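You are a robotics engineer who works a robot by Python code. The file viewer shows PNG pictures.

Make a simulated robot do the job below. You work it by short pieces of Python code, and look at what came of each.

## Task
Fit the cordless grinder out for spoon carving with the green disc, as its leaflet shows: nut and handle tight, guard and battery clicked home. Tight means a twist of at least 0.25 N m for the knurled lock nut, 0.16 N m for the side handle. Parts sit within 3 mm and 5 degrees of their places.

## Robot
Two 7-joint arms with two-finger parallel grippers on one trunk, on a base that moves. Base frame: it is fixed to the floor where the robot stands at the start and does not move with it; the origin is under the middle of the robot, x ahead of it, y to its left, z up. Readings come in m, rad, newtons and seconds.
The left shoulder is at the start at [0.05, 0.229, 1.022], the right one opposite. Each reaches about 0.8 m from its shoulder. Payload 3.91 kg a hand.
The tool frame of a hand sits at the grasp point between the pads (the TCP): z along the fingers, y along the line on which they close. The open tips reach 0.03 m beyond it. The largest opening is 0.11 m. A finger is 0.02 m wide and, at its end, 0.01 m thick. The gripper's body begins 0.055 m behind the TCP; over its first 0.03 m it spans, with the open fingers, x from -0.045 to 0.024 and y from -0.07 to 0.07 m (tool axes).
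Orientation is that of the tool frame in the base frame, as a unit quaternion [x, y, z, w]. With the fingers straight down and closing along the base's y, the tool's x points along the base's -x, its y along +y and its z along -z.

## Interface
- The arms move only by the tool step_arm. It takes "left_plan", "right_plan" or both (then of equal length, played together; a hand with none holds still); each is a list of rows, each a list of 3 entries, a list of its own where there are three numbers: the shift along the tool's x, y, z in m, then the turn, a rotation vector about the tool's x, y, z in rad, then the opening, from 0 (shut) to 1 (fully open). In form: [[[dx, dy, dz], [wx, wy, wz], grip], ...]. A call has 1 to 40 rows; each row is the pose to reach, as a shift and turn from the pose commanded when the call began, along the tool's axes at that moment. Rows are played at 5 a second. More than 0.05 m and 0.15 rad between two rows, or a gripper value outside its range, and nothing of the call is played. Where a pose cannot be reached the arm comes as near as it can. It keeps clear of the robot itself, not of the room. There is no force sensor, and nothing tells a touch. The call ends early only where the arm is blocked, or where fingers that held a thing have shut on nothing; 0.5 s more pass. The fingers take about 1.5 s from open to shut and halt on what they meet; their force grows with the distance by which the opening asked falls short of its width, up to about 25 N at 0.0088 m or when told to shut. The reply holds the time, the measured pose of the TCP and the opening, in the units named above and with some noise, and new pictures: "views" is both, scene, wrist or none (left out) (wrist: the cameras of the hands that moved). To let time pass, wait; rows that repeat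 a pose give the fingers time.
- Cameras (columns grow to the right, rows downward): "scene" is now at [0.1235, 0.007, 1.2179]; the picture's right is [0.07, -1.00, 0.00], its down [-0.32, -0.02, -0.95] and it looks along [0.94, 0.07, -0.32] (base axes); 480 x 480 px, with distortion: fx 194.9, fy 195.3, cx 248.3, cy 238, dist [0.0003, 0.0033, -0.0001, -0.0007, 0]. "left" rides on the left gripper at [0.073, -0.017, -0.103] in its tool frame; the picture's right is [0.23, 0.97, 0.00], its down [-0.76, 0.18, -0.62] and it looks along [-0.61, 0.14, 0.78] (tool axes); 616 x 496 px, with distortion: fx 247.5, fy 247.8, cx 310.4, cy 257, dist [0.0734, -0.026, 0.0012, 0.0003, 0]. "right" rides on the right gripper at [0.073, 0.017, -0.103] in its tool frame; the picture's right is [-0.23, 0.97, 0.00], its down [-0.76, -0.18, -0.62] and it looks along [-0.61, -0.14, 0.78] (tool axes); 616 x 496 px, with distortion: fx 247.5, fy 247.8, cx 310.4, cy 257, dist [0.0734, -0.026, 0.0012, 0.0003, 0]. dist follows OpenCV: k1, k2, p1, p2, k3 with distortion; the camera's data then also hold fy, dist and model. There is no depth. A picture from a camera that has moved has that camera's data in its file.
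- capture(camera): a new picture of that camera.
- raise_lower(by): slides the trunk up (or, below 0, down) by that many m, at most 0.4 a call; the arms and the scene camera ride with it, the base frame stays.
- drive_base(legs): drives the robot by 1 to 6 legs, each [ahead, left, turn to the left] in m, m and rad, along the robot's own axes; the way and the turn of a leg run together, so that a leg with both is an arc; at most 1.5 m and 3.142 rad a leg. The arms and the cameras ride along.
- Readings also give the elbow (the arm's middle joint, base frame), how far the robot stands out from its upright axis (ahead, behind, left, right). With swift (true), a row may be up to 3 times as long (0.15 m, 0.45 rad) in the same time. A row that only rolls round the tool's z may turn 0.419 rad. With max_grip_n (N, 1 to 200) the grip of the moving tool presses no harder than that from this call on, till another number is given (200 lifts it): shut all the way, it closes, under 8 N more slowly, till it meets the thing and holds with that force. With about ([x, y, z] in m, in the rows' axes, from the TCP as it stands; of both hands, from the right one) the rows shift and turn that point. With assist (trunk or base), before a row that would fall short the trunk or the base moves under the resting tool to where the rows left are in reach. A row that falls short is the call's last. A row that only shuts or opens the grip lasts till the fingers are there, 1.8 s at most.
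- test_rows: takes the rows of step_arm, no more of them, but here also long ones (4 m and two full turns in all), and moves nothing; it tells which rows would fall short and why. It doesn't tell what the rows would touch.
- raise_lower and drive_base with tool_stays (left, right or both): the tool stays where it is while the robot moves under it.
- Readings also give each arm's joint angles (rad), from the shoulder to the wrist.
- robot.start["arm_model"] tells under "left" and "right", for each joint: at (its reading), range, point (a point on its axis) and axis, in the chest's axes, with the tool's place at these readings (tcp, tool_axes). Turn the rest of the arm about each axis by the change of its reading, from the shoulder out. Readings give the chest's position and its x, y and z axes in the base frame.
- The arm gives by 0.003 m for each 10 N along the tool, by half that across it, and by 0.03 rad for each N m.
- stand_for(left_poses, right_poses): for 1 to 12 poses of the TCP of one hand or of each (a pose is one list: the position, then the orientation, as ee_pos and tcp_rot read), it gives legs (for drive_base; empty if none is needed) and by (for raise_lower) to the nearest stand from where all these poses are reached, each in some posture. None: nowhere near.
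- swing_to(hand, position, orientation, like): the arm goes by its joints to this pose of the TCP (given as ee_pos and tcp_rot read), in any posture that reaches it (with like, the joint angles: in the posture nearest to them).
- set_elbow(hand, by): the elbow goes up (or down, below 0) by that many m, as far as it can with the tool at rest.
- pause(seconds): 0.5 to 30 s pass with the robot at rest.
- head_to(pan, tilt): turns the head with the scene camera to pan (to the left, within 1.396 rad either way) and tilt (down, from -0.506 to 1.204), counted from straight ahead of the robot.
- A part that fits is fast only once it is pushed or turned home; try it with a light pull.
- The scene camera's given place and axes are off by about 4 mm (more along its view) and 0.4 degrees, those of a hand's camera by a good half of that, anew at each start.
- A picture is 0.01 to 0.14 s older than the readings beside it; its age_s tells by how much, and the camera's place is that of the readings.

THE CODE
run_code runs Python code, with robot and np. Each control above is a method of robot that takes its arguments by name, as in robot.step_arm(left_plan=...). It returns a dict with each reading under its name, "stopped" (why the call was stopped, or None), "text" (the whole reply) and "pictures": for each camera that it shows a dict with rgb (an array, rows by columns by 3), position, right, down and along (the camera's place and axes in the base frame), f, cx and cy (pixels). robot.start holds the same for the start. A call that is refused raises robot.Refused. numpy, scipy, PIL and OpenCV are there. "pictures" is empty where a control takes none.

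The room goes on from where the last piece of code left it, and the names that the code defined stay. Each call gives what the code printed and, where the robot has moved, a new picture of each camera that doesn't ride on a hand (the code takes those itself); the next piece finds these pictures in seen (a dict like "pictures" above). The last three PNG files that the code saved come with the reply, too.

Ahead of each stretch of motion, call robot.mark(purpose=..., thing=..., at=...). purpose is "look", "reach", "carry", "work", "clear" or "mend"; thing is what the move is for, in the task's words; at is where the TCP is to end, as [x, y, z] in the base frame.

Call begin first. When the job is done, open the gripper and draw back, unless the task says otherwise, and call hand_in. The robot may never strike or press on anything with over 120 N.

Request:
begin()

```text
The code runs in /workdir/runs/start0.
clock: 0.0
left_ee_pos: [0.3957, 0.1296, 1.208]
left_tcp_rot: [-0.001, 1.0, 0.0, 0.0]
left_opening: 0.1101
left_joint angles: [2.517, 0.407, -1.777, 1.241, -0.784, 2.011, -2.217]
left_elbow: [0.2241, 0.3363, 1.2591]
right_ee_pos: [0.3197, -0.1483, 1.1716]
right_tcp_rot: [0.0, 1.0, 0.0, 0.0]
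right_opening: 0.1099
right_joint angles: [2.431, 0.632, -1.515, 1.662, -0.764, 2.011, -1.901]
right_elbow: [0.222, -0.397, 1.2225]
trunk travel left (down, up): [-0.242, 0.261]
robot x, y, heading: [0.0048, 0.0006, -0.006]
stands out: [0.443, 0.295, 0.403, 0.458]
chest position: [-0.0002, -0.0001, 1.0224]
chest axes: [[1.0, 0.0, 0.0], [0.0, 1.0, 0.0], [0.0, 0.0, 1.0]]
head pan, tilt: [0.073, 0.328]
at 0 s; pictures: scene
```

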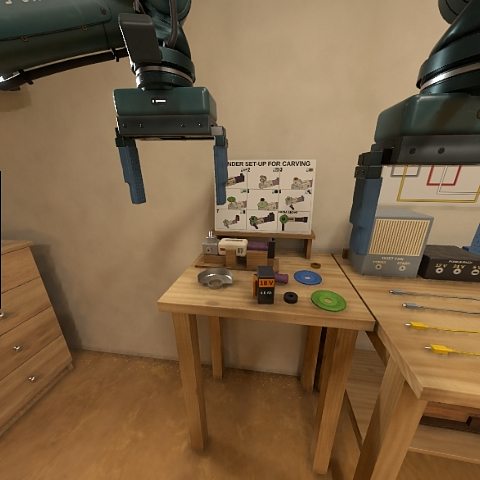

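```python
from PIL import Image
import json
s=robot.start
print(s.keys())
print(s['text'])
print(s['arm_model'])
for k,v in s['pictures'].items():
    print(k,{a:b for a,b in v.items() if a!='rgb'})
def save(p,name,box=None,k=1):
    im=Image.fromarray(p['rgb'] if isinstance(p,dict) else p)
    if box: im=im.crop(box)
    if k!=1: im=im.resize((int(im.width*k),int(im.height*k)),Image.LANCZOS)
    im.save(name)
r=robot.capture(camera='scene')
print(r.keys())
p=r['pictures']['scene']
save(p,'a.png',(150,140,390,340),5)
pl=robot.capture(camera='left')['pictures']['left']; save(pl,'b.png')
pr=robot.capture(camera='right')['pictures']['right']; save(pr,'c.png')
```

```text
dict_keys(['stopped', 'text', 'clock', 'left_ee_pos', 'left_tcp_rot', 'left_opening', 'left_joint angles', 'left_elbow', 'right_ee_pos', 'right_tcp_rot', 'right_opening', 'right_joint angles', 'right_elbow', 'trunk travel left (down, up)', 'robot x, y, heading', 'stands out', 'chest position', 'chest axes', 'head pan, tilt', 'pictures', 'arm_model'])
clock: 0.0
left_ee_pos: [0.3957, 0.1296, 1.208]
left_tcp_rot: [-0.001, 1.0, 0.0, 0.0]
left_opening: 0.1101
left_joint angles: [2.517, 0.407, -1.777, 1.241, -0.784, 2.011, -2.217]
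left_elbow: [0.2241, 0.3363, 1.2591]
right_ee_pos: [0.3197, -0.1483, 1.1716]
right_tcp_rot: [0.0, 1.0, 0.0, 0.0]
right_opening: 0.1099
right_joint angles: [2.431, 0.632, -1.515, 1.662, -0.764, 2.011, -1.901]
right_elbow: [0.222, -0.397, 1.2225]
trunk travel left (down, up): [-0.242, 0.261]
robot x, y, heading: [0.0048, 0.0006, -0.006]
stands out: [0.443, 0.295, 0.403, 0.458]
chest position: [-0.0002, -0.0001, 1.0224]
chest axes: [[1.0, 0.0, 0.0], [0.0, 1.0, 0.0], [0.0, 0.0, 1.0]]
head pan, tilt: [0.073, 0.328]
{'left': {'at': [2.51659, 0.40719, -1.7764, 1.24075, -0.7833, 2.00992, -2.21657], 'range': [[-1.15192, 2.96706], [-0.40143, 2.56563], [-2.56563, 2.56563], [0.03491, 2.51327], [-2.86234, 2.86234], [-2.00713, 2.00713], [-3.00197, 3.00197]], 'point': [[0.05, 0.1646, 0.0], [0.05, 0.229, 0.0], [0.1, 0.2658, 0.0693], [0.2244, 0.3338, 0.2347], [0.2844, 0.2778, 0.2884], [0.3956, 0.1305, 0.3753], [0.3957, 0.1304, 0.3203]], 'axis': [[0.0, -1.0, 0.0], [-0.8109, 0.0, 0.5851], [-0.5373, -0.396, -0.7447], [0.7466, 0.1874, -0.6384], [-0.5453, 0.7221, -0.4258], [0.798, 0.6027, 0.0001], [-0.0005, 0.0004, 1.0]], 'slides': [False, False, False, False, False, False, False], 'tcp': [0.3957, 0.1304, 0.1853], 'tool_axes': [[-1.0, -0.0011, -0.0005], [-0.0011, 1.0, -0.0004], [0.0005, -0.0004, -1.0]]}, 'right': {'at': [2.43072, 0.63198, -1.51529, 1.66225, -0.7648, 2.00992, -1.90084], 'range': [[-1.15192, 2.96706], [-0.40143, 2.56563], [-2.56563, 2.56563], [0.03491, 2.51327], [-2.86234, 2.86234], [-2.00713, 2.00713], [-3.00197, 3.00197]], 'point': [[0.05, -0.1646, 0.0], [0.05, -0.229, 0.0], [0.099, -0.2839, 0.0569], [0.2201, -0.396, 0.1992], [0.2593, -0.3241, 0.2531], [0.3192, -0.1494, 0.3398], [0.3192, -0.1494, 0.2848]], 'axis': [[0.0, -1.0, 0.0], [0.7578, 0.0, -0.6525], [0.5265, -0.5907, 0.6114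], [-0.778, -0.0447, 0.6267], [0.2933, 0.8562, 0.4253], [-0.946, 0.3241, 0.0], [0.0, 0.0001, -1.0]], 'slides': [False, False, False, False, False, False, False], 'tcp': [0.3192, -0.1494, 0.1498], 'tool_axes': [[-1.0, 0.0, 0.0], [0.0, 1.0, 0.0001], [0.0, 0.0001, -1.0]]}}
scene {'position': array([0.1235, 0.007 , 1.2179]), 'right': array([ 0.0737, -0.9973,  0.    ]), 'down': array([-0.3219, -0.0238, -0.9465]), 'along': array([ 0.9439,  0.0698, -0.3228]), 'f': 194.9, 'cx': 248.3, 'cy': 238.0, 'fy': 195.3, 'dist': array([ 0.0003,  0.0033, -0.0001, -0.0007,  0.    ]), 'model': 'radial', 'age_s': 0.032}
right {'position': array([ 0.2464, -0.1315,  1.2737]), 'right': array([ 2.285e-01,  9.736e-01, -7.000e-04]), 'down': array([ 0.7615, -0.1782,  0.6231]), 'along': array([ 0.6065, -0.1429, -0.7821]), 'f': 247.5, 'cx': 310.4, 'cy': 257.0, 'fy': 247.8, 'dist': array([ 0.0734, -0.026 ,  0.0012,  0.0003,  0.    ]), 'model': 'radial', 'age_s': 0.045}
left {'position': array([0.3234, 0.1124, 1.3087]), 'right': array([-0.229 ,  0.9734, -0.0022]), 'down': array([0.7603, 0.1804, 0.624 ]), 'along': array([ 0.6078,  0.1412, -0.7814]), 'f': 247.5, 'cx': 310.4, 'cy': 257.0, 'fy': 247.8, 'dist': array([ 0.0734, -0.026 ,  0.0012,  0.0003,  0.    ]), 'model': 'radial', 'age_s': 0.044}
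dict_keys(['stopped', 'text', 'taken', 'pictures'])
at 0 s; pictures: a.png, b.png, c.png
```

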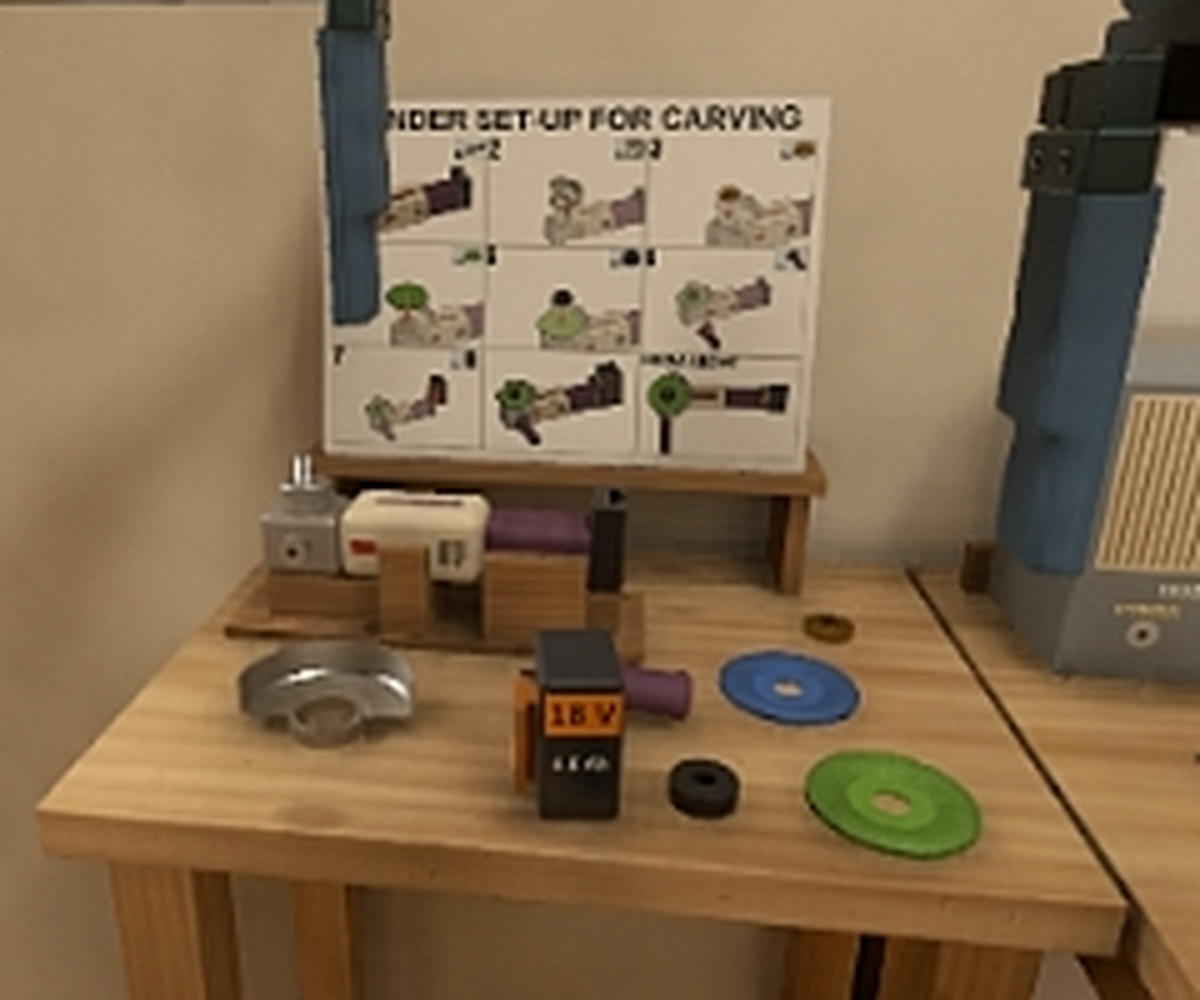

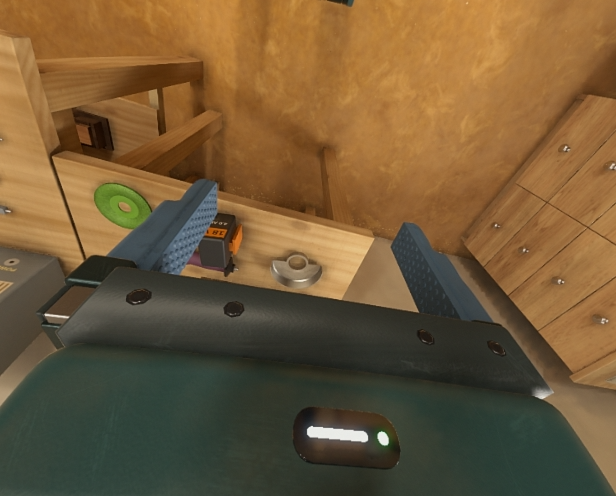

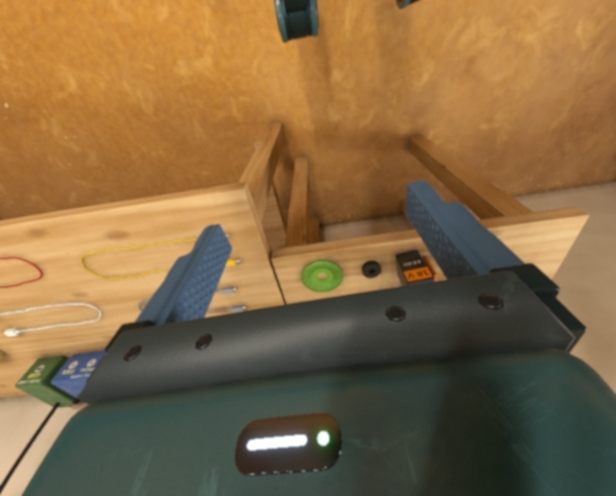

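```python
import cv2
from scipy.spatial.transform import Rotation as Rot
from scipy.optimize import least_squares
np.set_printoptions(precision=4,suppress=True,linewidth=150)
def Kof(p): return np.array([[p['f'],0,p['cx']],[0,p.get('fy',p['f']),p['cy']],[0,0,1.]])
def Rof(p):
    R=np.array([p['right'],p['down'],p['along']]).T
    u,_,vt=np.linalg.svd(R); return u@vt
def ray(p,uv):
    x=cv2.undistortPointsIter(np.array([[uv]],float),Kof(p),np.array(p['dist'],float),None,None,(3,50,1e-9))[0,0]
    d=Rof(p)@np.array([x[0],x[1],1.]); return np.array(p['position'],float),d/np.linalg.norm(d)
def onz(p,uv,z):
    o,d=ray(p,uv); return o+d*(z-o[2])/d[2]
def proj(p,X):
    X=np.atleast_2d(np.array(X,float)); Y=(X-p['position'])@Rof(p)
    return cv2.projectPoints(Y,np.zeros(3),np.zeros(3),Kof(p),np.array(p['dist'],float))[0][:,0]
def tri(obs):
    A=np.zeros((3,3));b=np.zeros(3)
    for p,uv in obs:
        o,d=ray(p,uv);M=np.eye(3)-np.outer(d,d);A+=M;b+=M@o
    X=np.linalg.solve(A,b)
    return X,[np.round(proj(p,X)[0]-uv,1) for p,uv in obs]
S0=p;L0=pl;R0=pr
try:
    print(tri([(p,(327.7,300)),(pl,(125,205)),(pr,(321,275))]))
except Exception as e:
    print(e)
    def ray(p,uv):
        k1,k2,p1,p2,k3=p['dist']; xd=(uv[0]-p['cx'])/p['f']; yd=(uv[1]-p['cy'])/p['fy']; x,y=xd,yd
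        for i in range(30):
            r2=x*x+y*y; c=1+k1*r2+k2*r2*r2+k3*r2**3
            x,y=(xd-2*p1*x*y-p2*(r2+2*x*x))/c,(yd-p1*(r2+2*y*y)-2*p2*x*y)/c
        d=Rof(p)@np.array([x,y,1.]); return np.array(p['position'],float),d/np.linalg.norm(d)
    print(tri([(p,(327.7,300)),(pl,(125,205)),(pr,(321,275))]))
print(tri([(p,(157.3,301.5)),(pl,(374,237)),(pr,(589,213))]))
print(tri([(p,(374.5,320.5)),(pl,(54,155)),(pr,(272,258))]))
save(p,'a.png',None,2.5)
```

```text
(array([ 0.6396, -0.197 ,  0.8457]), [array([-0.1,  0.9]), array([-1.1, -0.2]), array([0.6, 0.9])])
(array([0.5958, 0.3189, 0.8456]), [array([-0.7,  0.7]), array([-1.2,  0.1]), array([1.1, 0.7])])
(array([ 0.566 , -0.295 ,  0.8425]), [array([-0.6,  0.5]), array([-1.2, -0.6]), array([0. , 0.7])])
at 0 s; pictures: a.png
```

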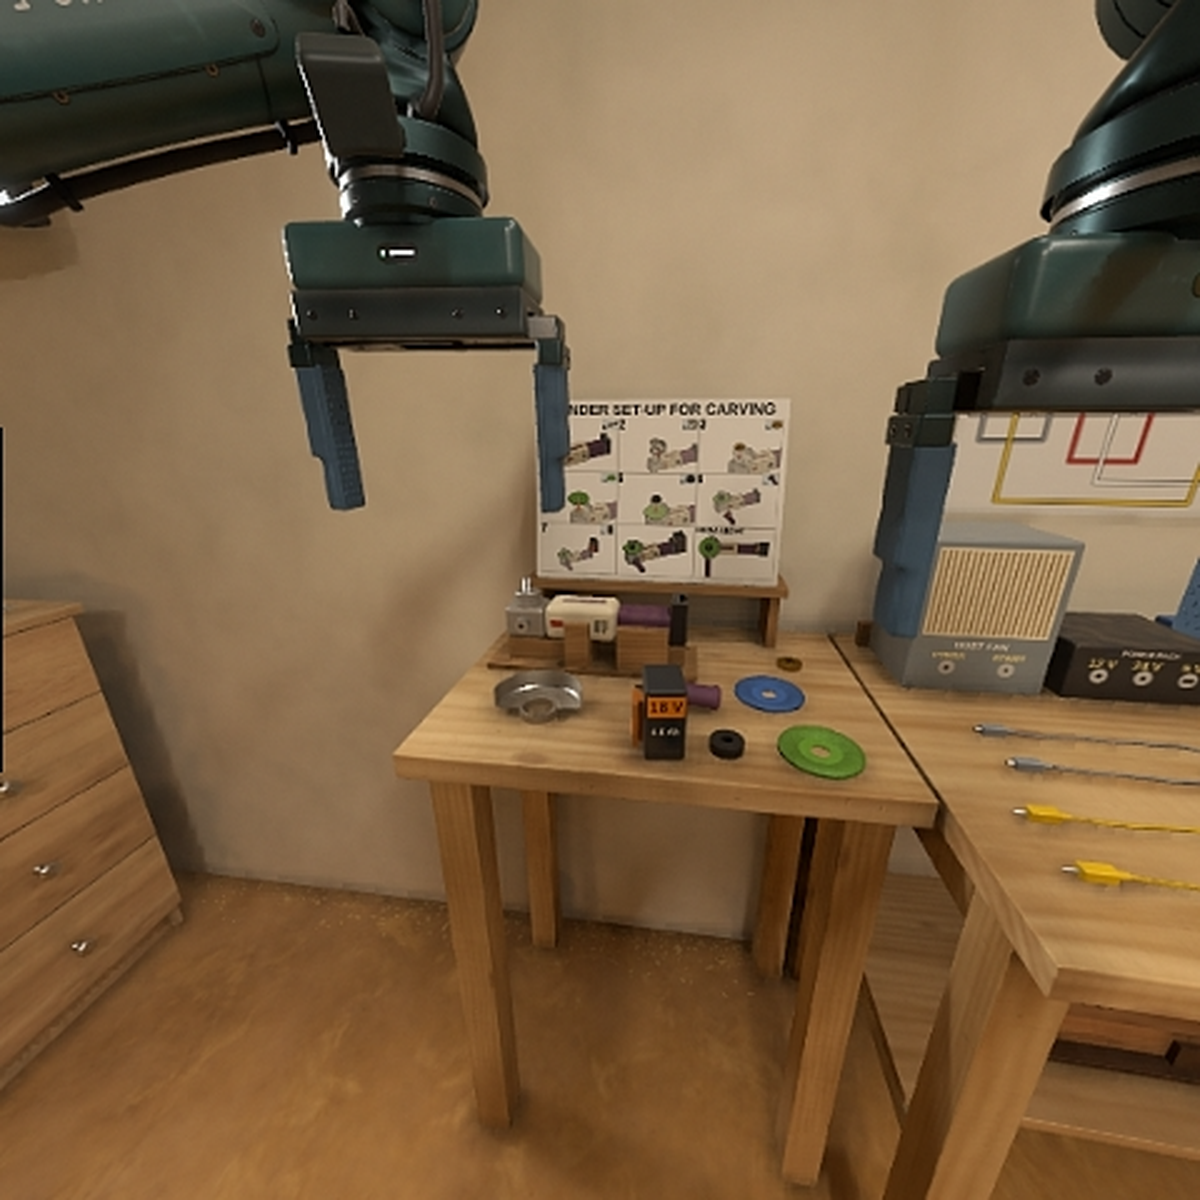

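```python
ZT=0.843
for n,uv in dict(guard=(537,708),batt=(663,757),nut=(727,748),blue=(769,694),flange=(789,665),handle=(715,705),cradleL=(487,666),cradleR=(697,681),backR=(830,637),bench_corner=(1058,966),bench_edge=(1199,975),shelfleg=(772,648),fan=(905,686)).items():
    print(n,onz(p,np.array(uv)/2.5,ZT))
for n,uv in dict(legL=(497,1128),legR=(803,1185),wall=(600,920),dresser=(180,925),dr2=(0,1040)).items():
    print(n,onz(p,np.array(uv)/2.5,0))
def avg(cam,n=8):
    ps=[robot.capture(camera=cam)['pictures'][cam] for i in range(n)]
    q=dict(ps[-1]); q['rgb']=np.clip(np.mean([a['rgb'].astype(float) for a in ps],0)+.5,0,255).astype(np.uint8)
    for k in ['position','right','down','along']: q[k]=np.mean([a[k] for a in ps],0)
    return q
q=avg('scene')
save(q,'a.png',(205,150,325,240),10)
print(robot.capture(camera='scene')['text'])
```

```text
guard [0.7163 0.17   0.843 ]
batt [ 0.62   -0.0075  0.843 ]
nut [ 0.6434 -0.087   0.843 ]
blue [ 0.7797 -0.1668  0.843 ]
flange [ 0.8783 -0.2205  0.843 ]
handle [ 0.7428 -0.0829  0.843 ]
cradleL [0.8376 0.2838 0.843 ]
cradleR [ 0.8118 -0.0623  0.843 ]
backR [ 1.0025 -0.3277  0.843 ]
bench_corner [ 0.4002 -0.2961  0.843 ]
bench_edge [ 0.4027 -0.3924  0.843 ]
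shelfleg [ 0.9444 -0.2067  0.843 ]
fan [ 0.8195 -0.3811  0.843 ]
legL [0.6429 0.273  0.    ]
legR [ 0.6126 -0.2687  0.    ]
wall [1.0527 0.1299 0.    ]
dresser [0.9642 1.2131 0.    ]
dr2 [0.7119 1.3537 0.    ]
taken
at 0 s; pictures: a.png
```

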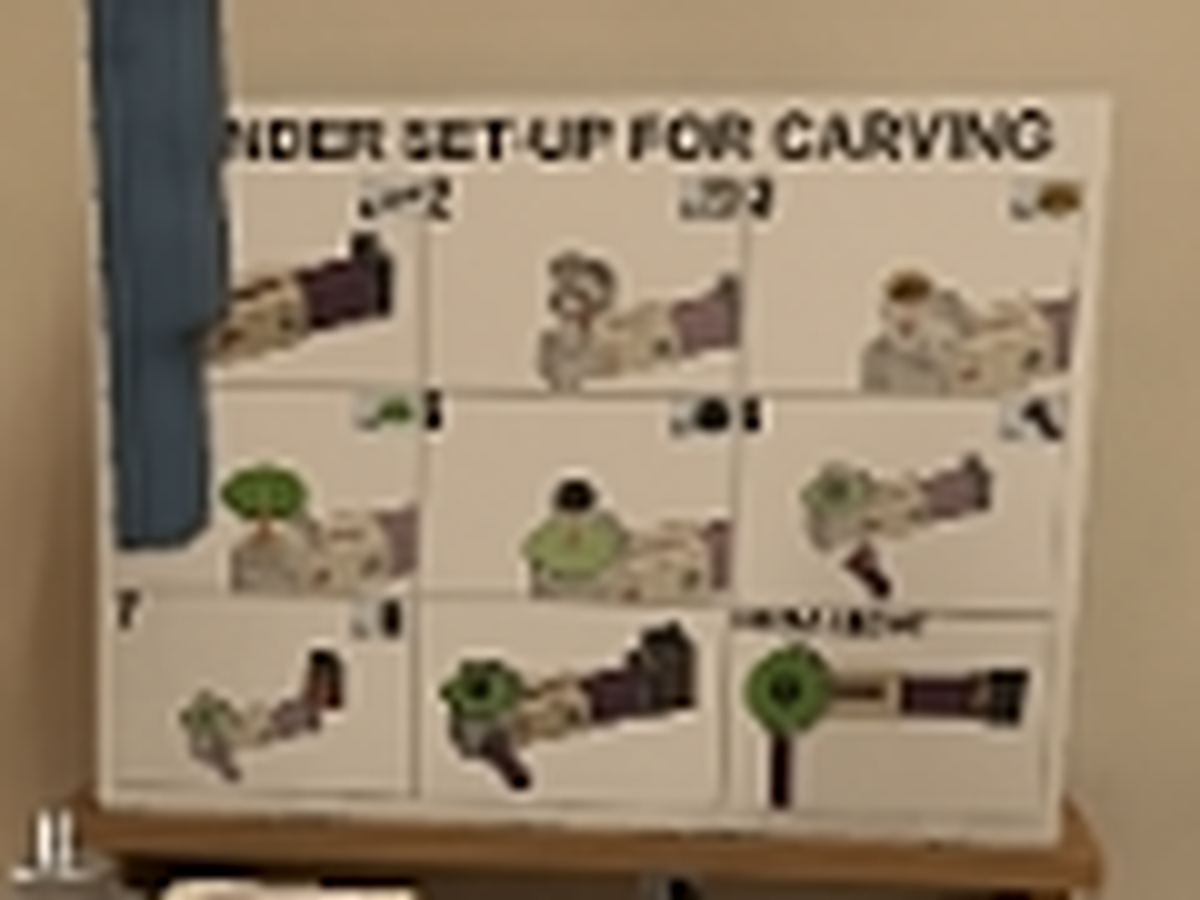

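```python
for q_,uv in [(pr,(297,38)),(pr,(405,6)),(pl,(338,4))]:
    print(onz(q_,uv,0.07))
print('bench leg',onz(pr,(278,126),0), onz(pl,(203,62),0),onz(pl,(220,112),0),onz(pl,(329,148),0))
AM=s['arm_model']
def fk(h,q,full=False):
    m=AM[h];R=np.eye(3);t=np.zeros(3);pts=[]
    for i in range(7):
        a=np.array(m['axis'][i]);a=a/np.linalg.norm(a);c=np.array(m['point'][i])
        pts.append(R@c+t)
        Ri=Rot.from_rotvec(a*(q[i]-m['at'][i])).as_matrix()
        t=R@(c-Ri@c)+t;R=R@Ri
    P=R@np.array(m['tcp'])+t;RR=R@np.array(m['tool_axes']).T
    return (P,RR,np.array(pts)) if full else (P,RR)
def ik(h,P,R,q0,chest,head=0,w=0.003):
    Rc=Rot.from_euler('z',head).as_matrix()
    Pl=Rc.T@(np.array(P)-chest);Rl=Rc.T@R
    lo,hi=np.array(AM[h]['range']).T
    q0=np.clip(q0,lo+1e-3,hi-1e-3)
    def f(q):
        a,b=fk(h,q);return np.r_[a-Pl,0.3*Rot.from_matrix(b@Rl.T).as_rotvec(),w*(q-q0)]
    r=least_squares(f,q0,bounds=(lo,hi))
    return r.x,np.linalg.norm(r.fun[:6])
def Rdown(yaw=0,pitch=0):
    return (Rot.from_euler('z',yaw,degrees=True)*Rot.from_euler('y',-pitch,degrees=True)*Rot.from_quat([0,1,0,0])).as_matrix()
def pose(P,R): return list(map(float,P))+list(map(float,Rot.from_matrix(R).as_quat()))
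print(robot.stand_for(left_poses=[pose([0.72,0.17,0.87],Rdown()),pose([0.87,0.23,1.03],Rdown())],right_poses=[pose([0.88,-0.22,0.87],Rdown()),pose([0.64,-0.2,0.87],Rdown()),pose([0.87,0.23,1.03],Rdown(30))]))
print(robot.stand_for(left_poses=[pose([0.72,0.17,0.87],Rdown()),pose([0.87,0.23,1.03],Rdown())]))
save(avg('left'),'b.png',(40,130,400,320),3.4)
save(avg('right'),'c.png',(220,100,600,320),3.2)
save(q,'a.png',(185,220,355,320),7)
```

```text
[ 0.1963 -0.1699  0.07  ]
[0.2047 0.2028 0.07  ]
[0.1805 0.1732 0.07  ]
bench leg [ 0.4551 -0.3337  0.    ] [ 0.4557 -0.3078  0.    ] [ 0.6175 -0.2425  0.    ] [0.6469 0.2802 0.    ]
{'stopped': None, 'text': 'legs: [[0.375, 0.075, 0.0], [0.0, 0.0, 0.262]]\nby: 0.2', 'legs': [[0.375, 0.075, 0.0], [0.0, 0.0, 0.262]], 'by': 0.2, 'pictures': {}}
{'stopped': None, 'text': 'legs: [[0.375, 0.075, 0.0]]\nby: 0.0', 'legs': [[0.375, 0.075, 0.0]], 'by': 0.0, 'pictures': {}}
at 0 s; pictures: scene, b.png, c.png, a.png
```

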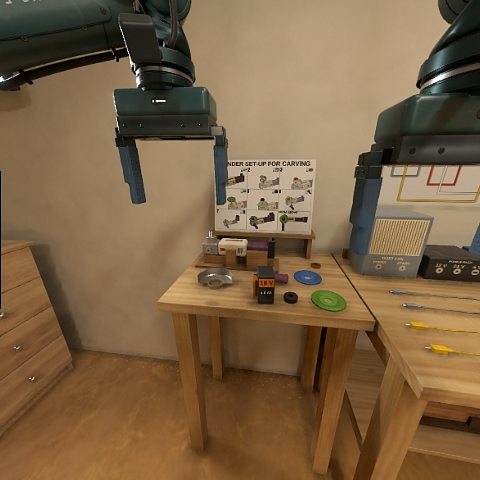

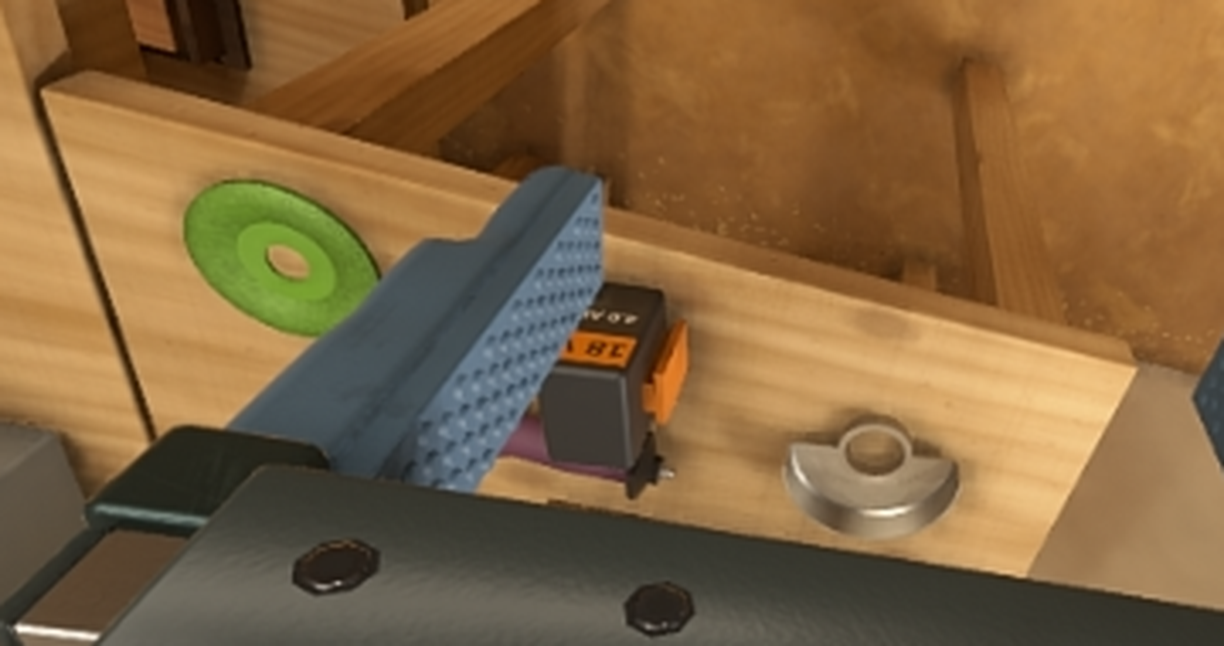

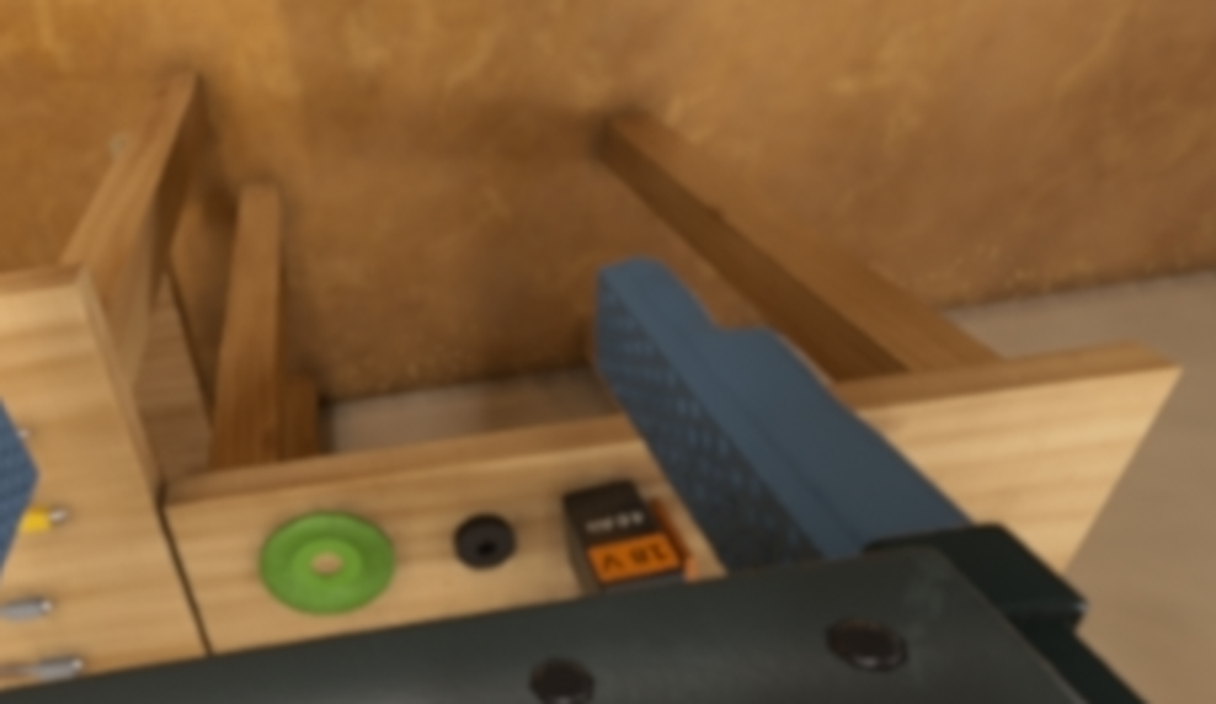

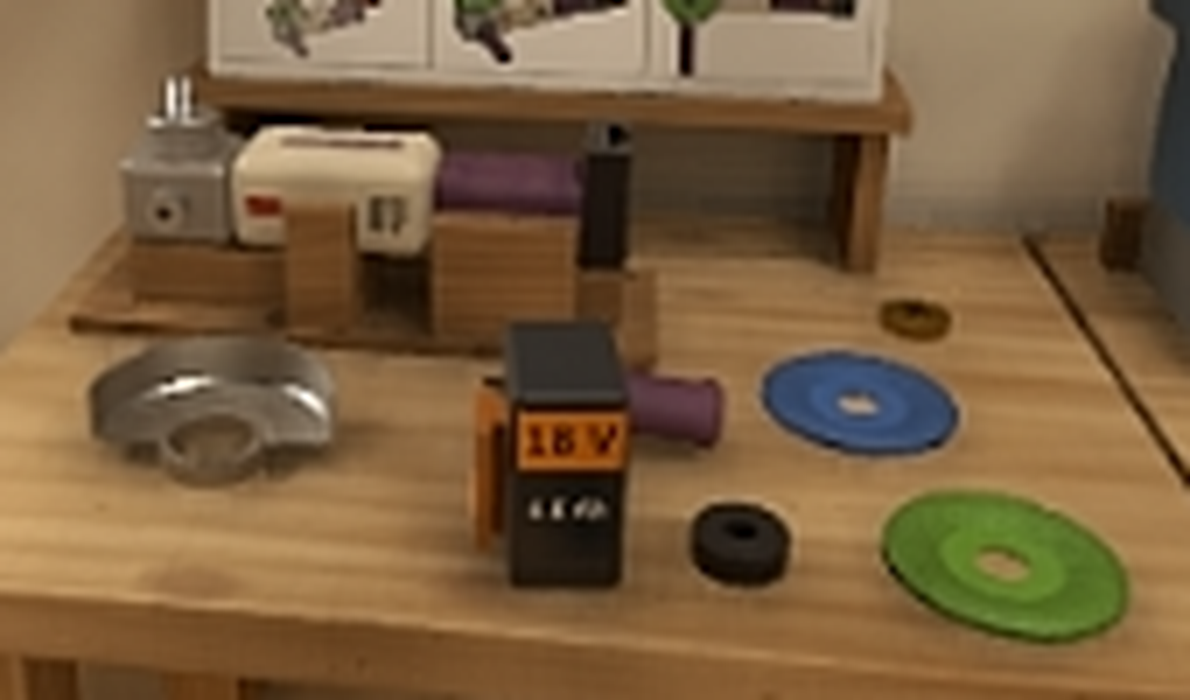

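```python
S0=q
robot.mark(purpose='reach',thing='cordless grinder and its parts',at=[0.756,0.26,1.208])
r=robot.drive_base(legs=[[0.36,0.13,0.0]])
print(r['text'])
S1=avg('scene')
save(S1,'a.png',None,2.5)
```

```text
clock: 2.7
left_ee_pos: [0.7572, 0.2531, 1.2078]
left_tcp_rot: [0.006, 1.0, -0.001, 0.0]
left_opening: 0.1101
left_joint angles: [2.517, 0.407, -1.777, 1.241, -0.784, 2.011, -2.217]
left_elbow: [0.5857, 0.4573, 1.2567]
right_ee_pos: [0.676, -0.0262, 1.1722]
right_tcp_rot: [0.006, 1.0, 0.0, 0.0]
right_opening: 0.1099
right_joint angles: [2.431, 0.632, -1.515, 1.662, -0.764, 2.011, -1.901]
right_elbow: [0.5746, -0.2712, 1.2216]
trunk travel left (down, up): [-0.242, 0.261]
robot x, y, heading: [0.3598, 0.1261, -0.013]
stands out: [0.443, 0.295, 0.403, 0.458]
chest position: [0.3586, 0.1278, 1.0225]
chest axes: [[0.9999, -0.012, -0.0002], [0.012, 0.9999, -0.0001], [0.0002, 0.0001, 1.0]]
head pan, tilt: [0.073, 0.328]
at 3 s; pictures: scene, a.png
```

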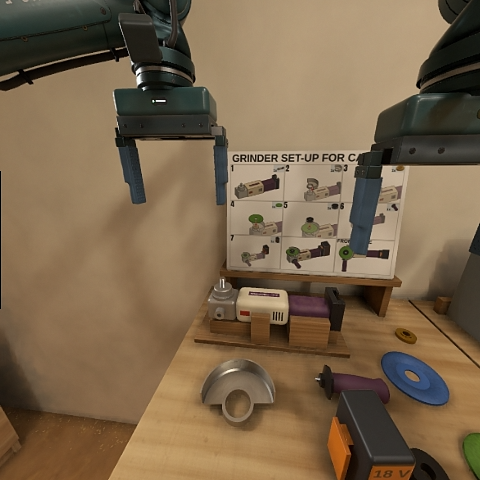

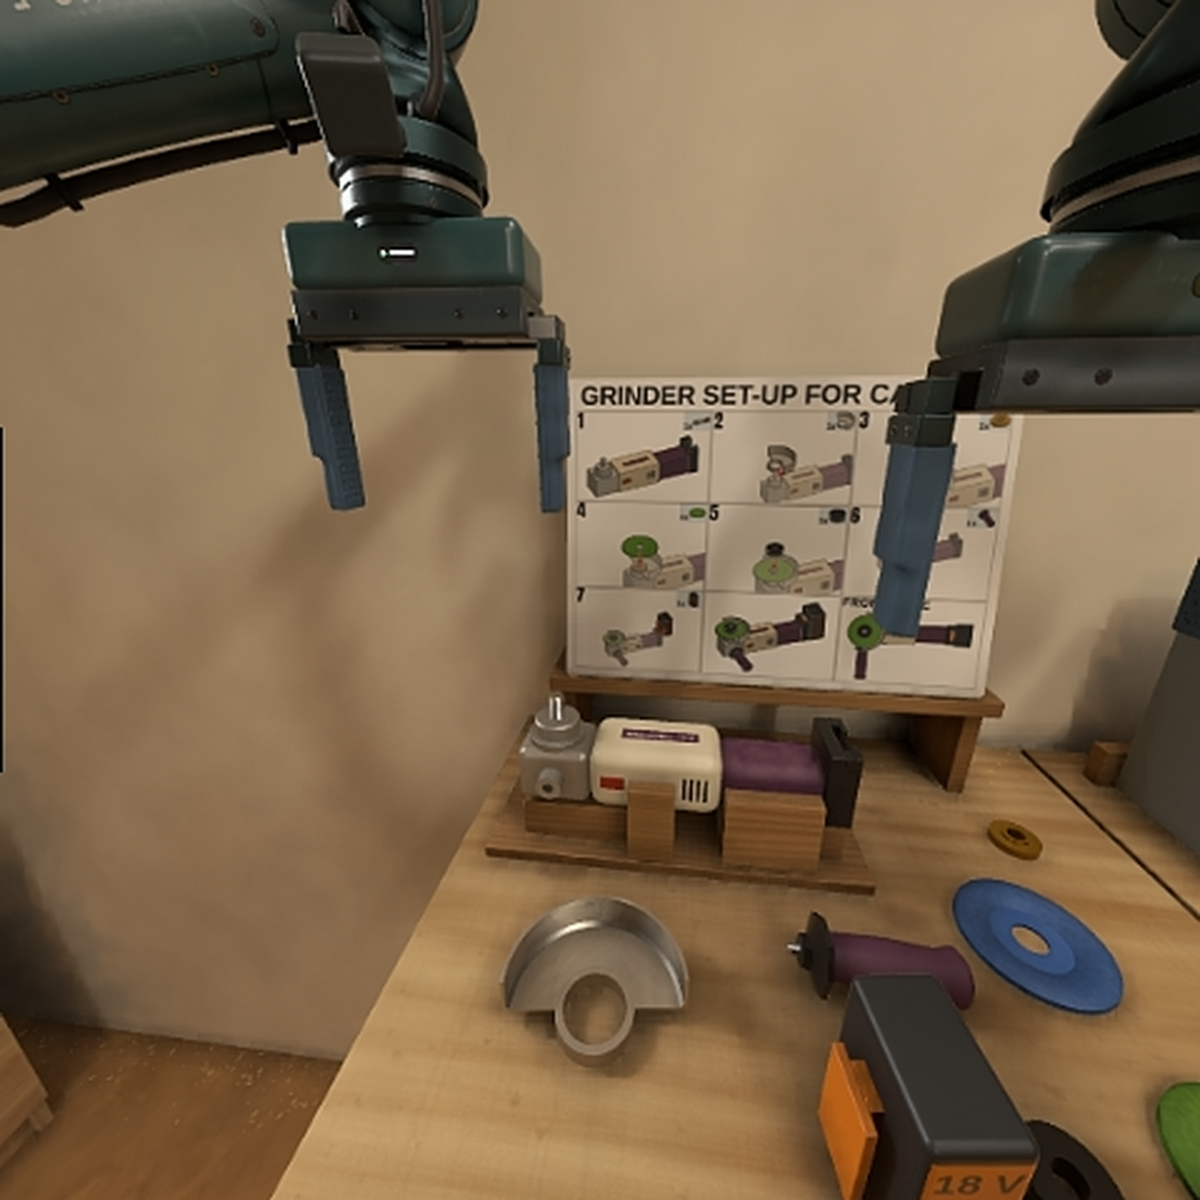

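```python
save(S1,'a.png',(222,145,412,285),7)
save(S1,'b.png',(190,265,360,435),7.5)
L1=avg('left');R1=avg('right')
save(np.vstack([L1['rgb'][:340],R1['rgb'][:340]]),'c.png',None,2)
```

```text
at 3 s; pictures: a.png, b.png, c.png
```

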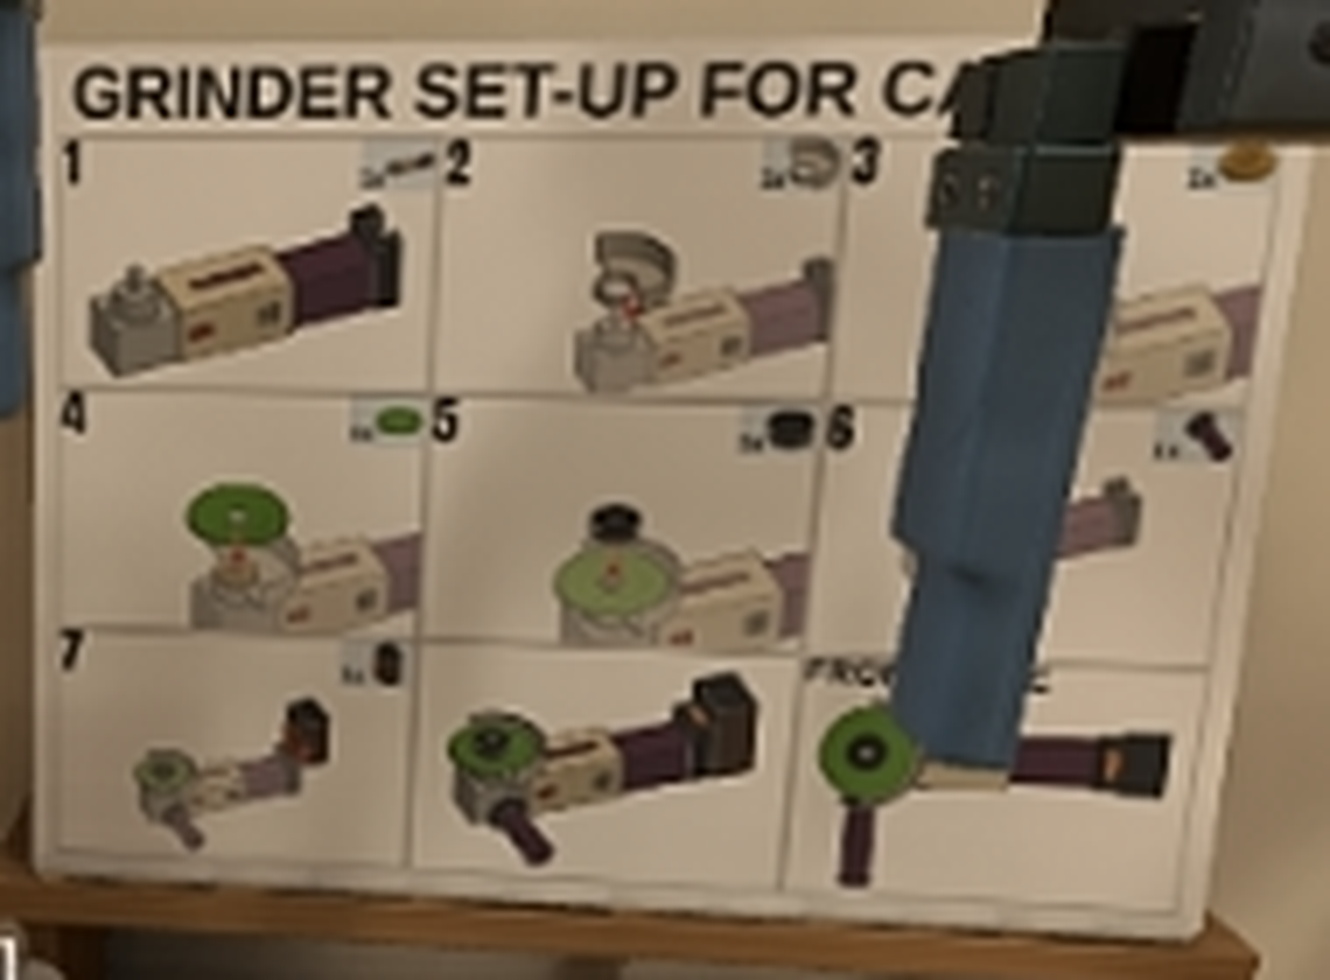

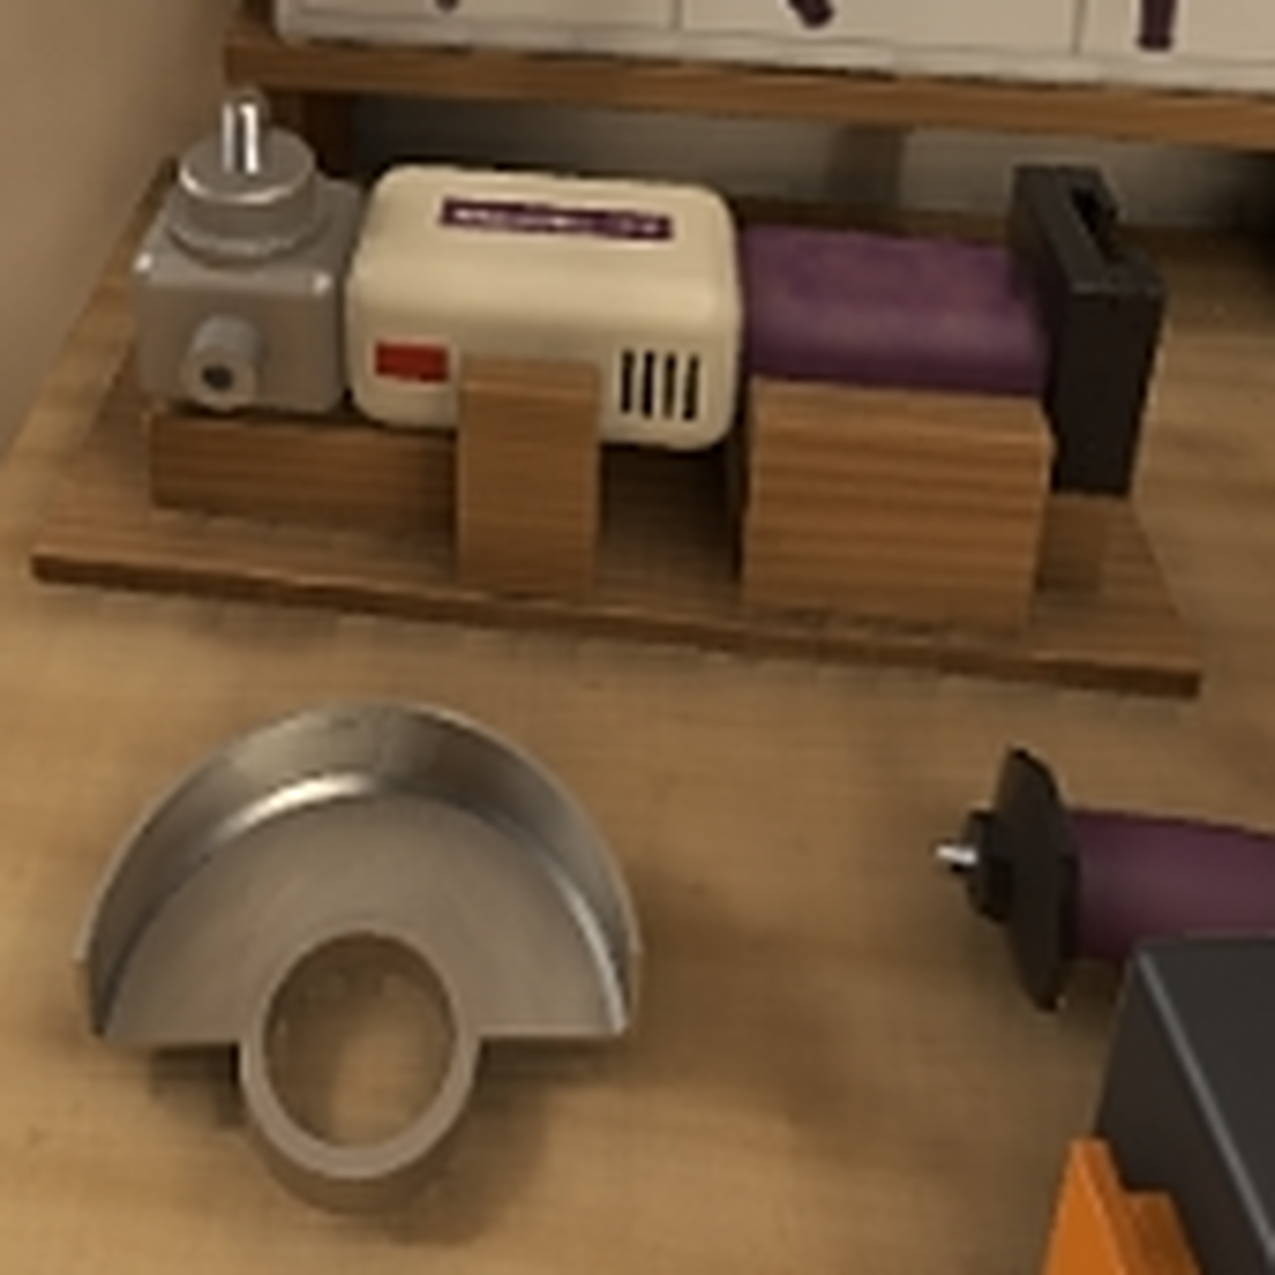

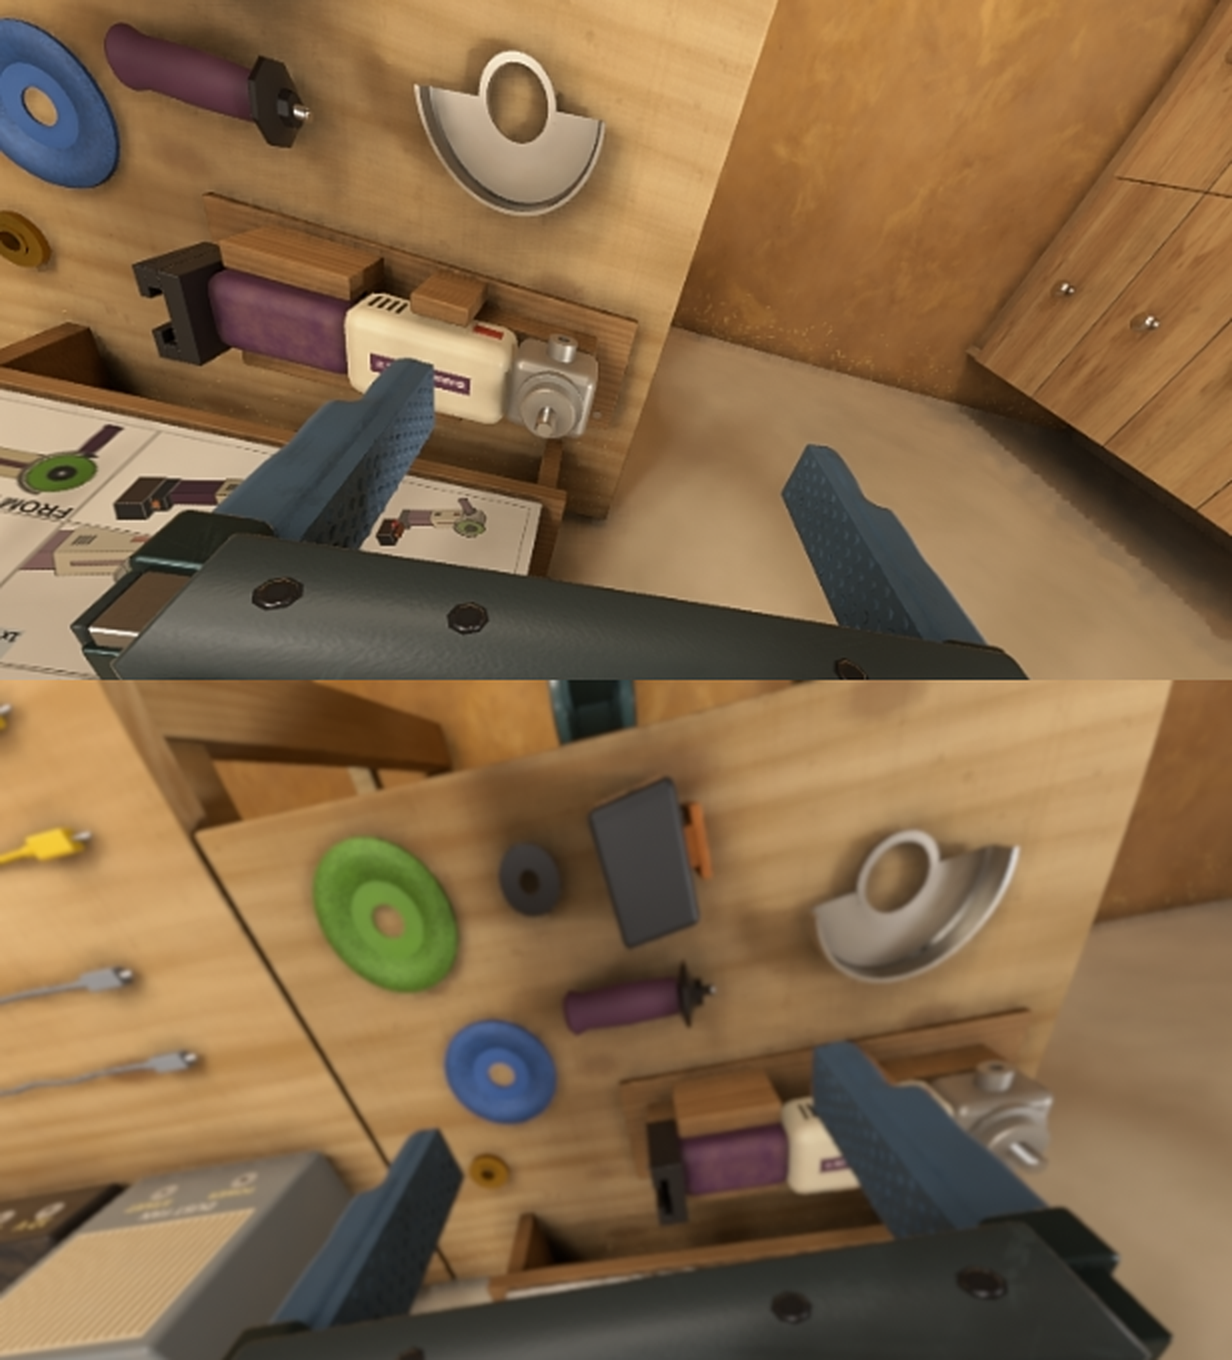

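```python
from PIL import ImageDraw
def zoom(p,box,k,pts=None,lines=None,grid=10,gain=1,gamma=1):
    a=p['rgb'].astype(float)/255
    a=np.clip(gain*a**gamma,0,1)
    im=Image.fromarray((a*255).astype(np.uint8)).crop(box)
    im=im.resize((int(im.width*k),int(im.height*k)),Image.BICUBIC); d=ImageDraw.Draw(im)
    T=lambda u,v:((u+.5-box[0])*k,(v+.5-box[1])*k)
    if grid:
        for u in range(-(-box[0]//grid)*grid,box[2],grid):
            x,_=T(u,0); d.line([(x,0),(x,8)],fill='yellow'); d.text((x+2,8),str(u),fill='yellow')
        for v in range(-(-box[1]//grid)*grid,box[3],grid):
            _,y=T(0,v); d.line([(0,y),(8,y)],fill='yellow'); d.text((10,y-5),str(v),fill='yellow')
    cols=['red','cyan','lime','magenta','yellow','blue']
    for i,L in enumerate(lines or []):
        for u,v in proj(p,L):
            x,y=T(u,v); d.ellipse([x-1,y-1,x+1,y+1],fill=cols[i%6])
    return im
def unz(box,k,x,y): return np.array([x/k+box[0]-.5,y/k+box[1]-.5])
def cat(ims,name,vert=False):
    W=(max if vert else sum)(i.width for i in ims);H=(sum if vert else max)(i.height for i in ims)
    o=Image.new('RGB',(W,H));c=0
    for i in ims:
        o.paste(i,(0,c) if vert else (c,0));c+=i.height if vert else i.width
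    o.save(name)
b0=(205,150);b1=(222,145)
BL=tri([(S0,unz(b0,10,100,803)),(S1,unz(b1,7,33,876)),(L1,(272,252))]);print(BL)
BR=tri([(S0,unz(b0,10,1060,842)),(S1,unz(b1,7,1203,938))]);print(BR)
TL=tri([(S0,unz(b0,10,428,178)),(S1,unz(b1,7,440,137))]);print(TL)
TR=tri([(S0,unz(b0,10,1058,197)),(S1,unz(b1,7,1247,160))]);print(TR)
def rect(p,O,U,V,w,h,res):
    uu,vv=np.meshgrid(np.arange(int(w/res))*res,np.arange(int(h/res))*res)
    X=O+uu[...,None]*U+vv[...,None]*V
    Y=(X.reshape(-1,3)-p['position'])@Rof(p);x=Y[:,0]/Y[:,2];y=Y[:,1]/Y[:,2]
    k1,k2,p1,p2,k3=p['dist'];r2=x*x+y*y;c=1+k1*r2+k2*r2*r2
    u=p['f']*(x*c+2*p1*x*y+p2*(r2+2*x*x))+p['cx'];v=p['fy']*(y*c+p1*(r2+2*y*y)+2*p2*x*y)+p['cy']
    u[r2>3.5]=-10
    return cv2.remap(p['rgb'],u.reshape(uu.shape).astype(np.float32),v.reshape(uu.shape).astype(np.float32),cv2.INTER_CUBIC)
U=BR[0]-BL[0];U[2]=0;U/=np.linalg.norm(U);V=BL[0]-TL[0];V-=U*(V@U);V/=np.linalg.norm(V);print(U,V)
LF=(BL[0],U,V)
save(rect(L1,BL[0]-V*0.2,U,V,0.44,0.21,0.0003),'a.png')
zoom(L1,(0,190,140,300),9).rotate(180).save('b.png')
zoom(S1,(285,170,345,205),20).save('c.png')
```

```text
(array([0.9565, 0.2242, 0.9655]), [array([-0.5,  0.6]), array([-0.4, -0.9]), array([-1.8, -0. ])])
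(array([ 0.9256, -0.1971,  0.9691]), [array([-0. ,  0.1]), array([ 0.1, -0.1])])
(array([1.0011, 0.0761, 1.2345]), [array([-0. , -0.1]), array([0. , 0.1])])
(array([ 0.9749, -0.1815,  1.2263]), [array([-0.,  0.]), array([ 0., -0.])])
[-0.0731 -0.9973  0.    ] [-0.2009  0.0147 -0.9795]
at 3 s; pictures: a.png, b.png, c.png
```

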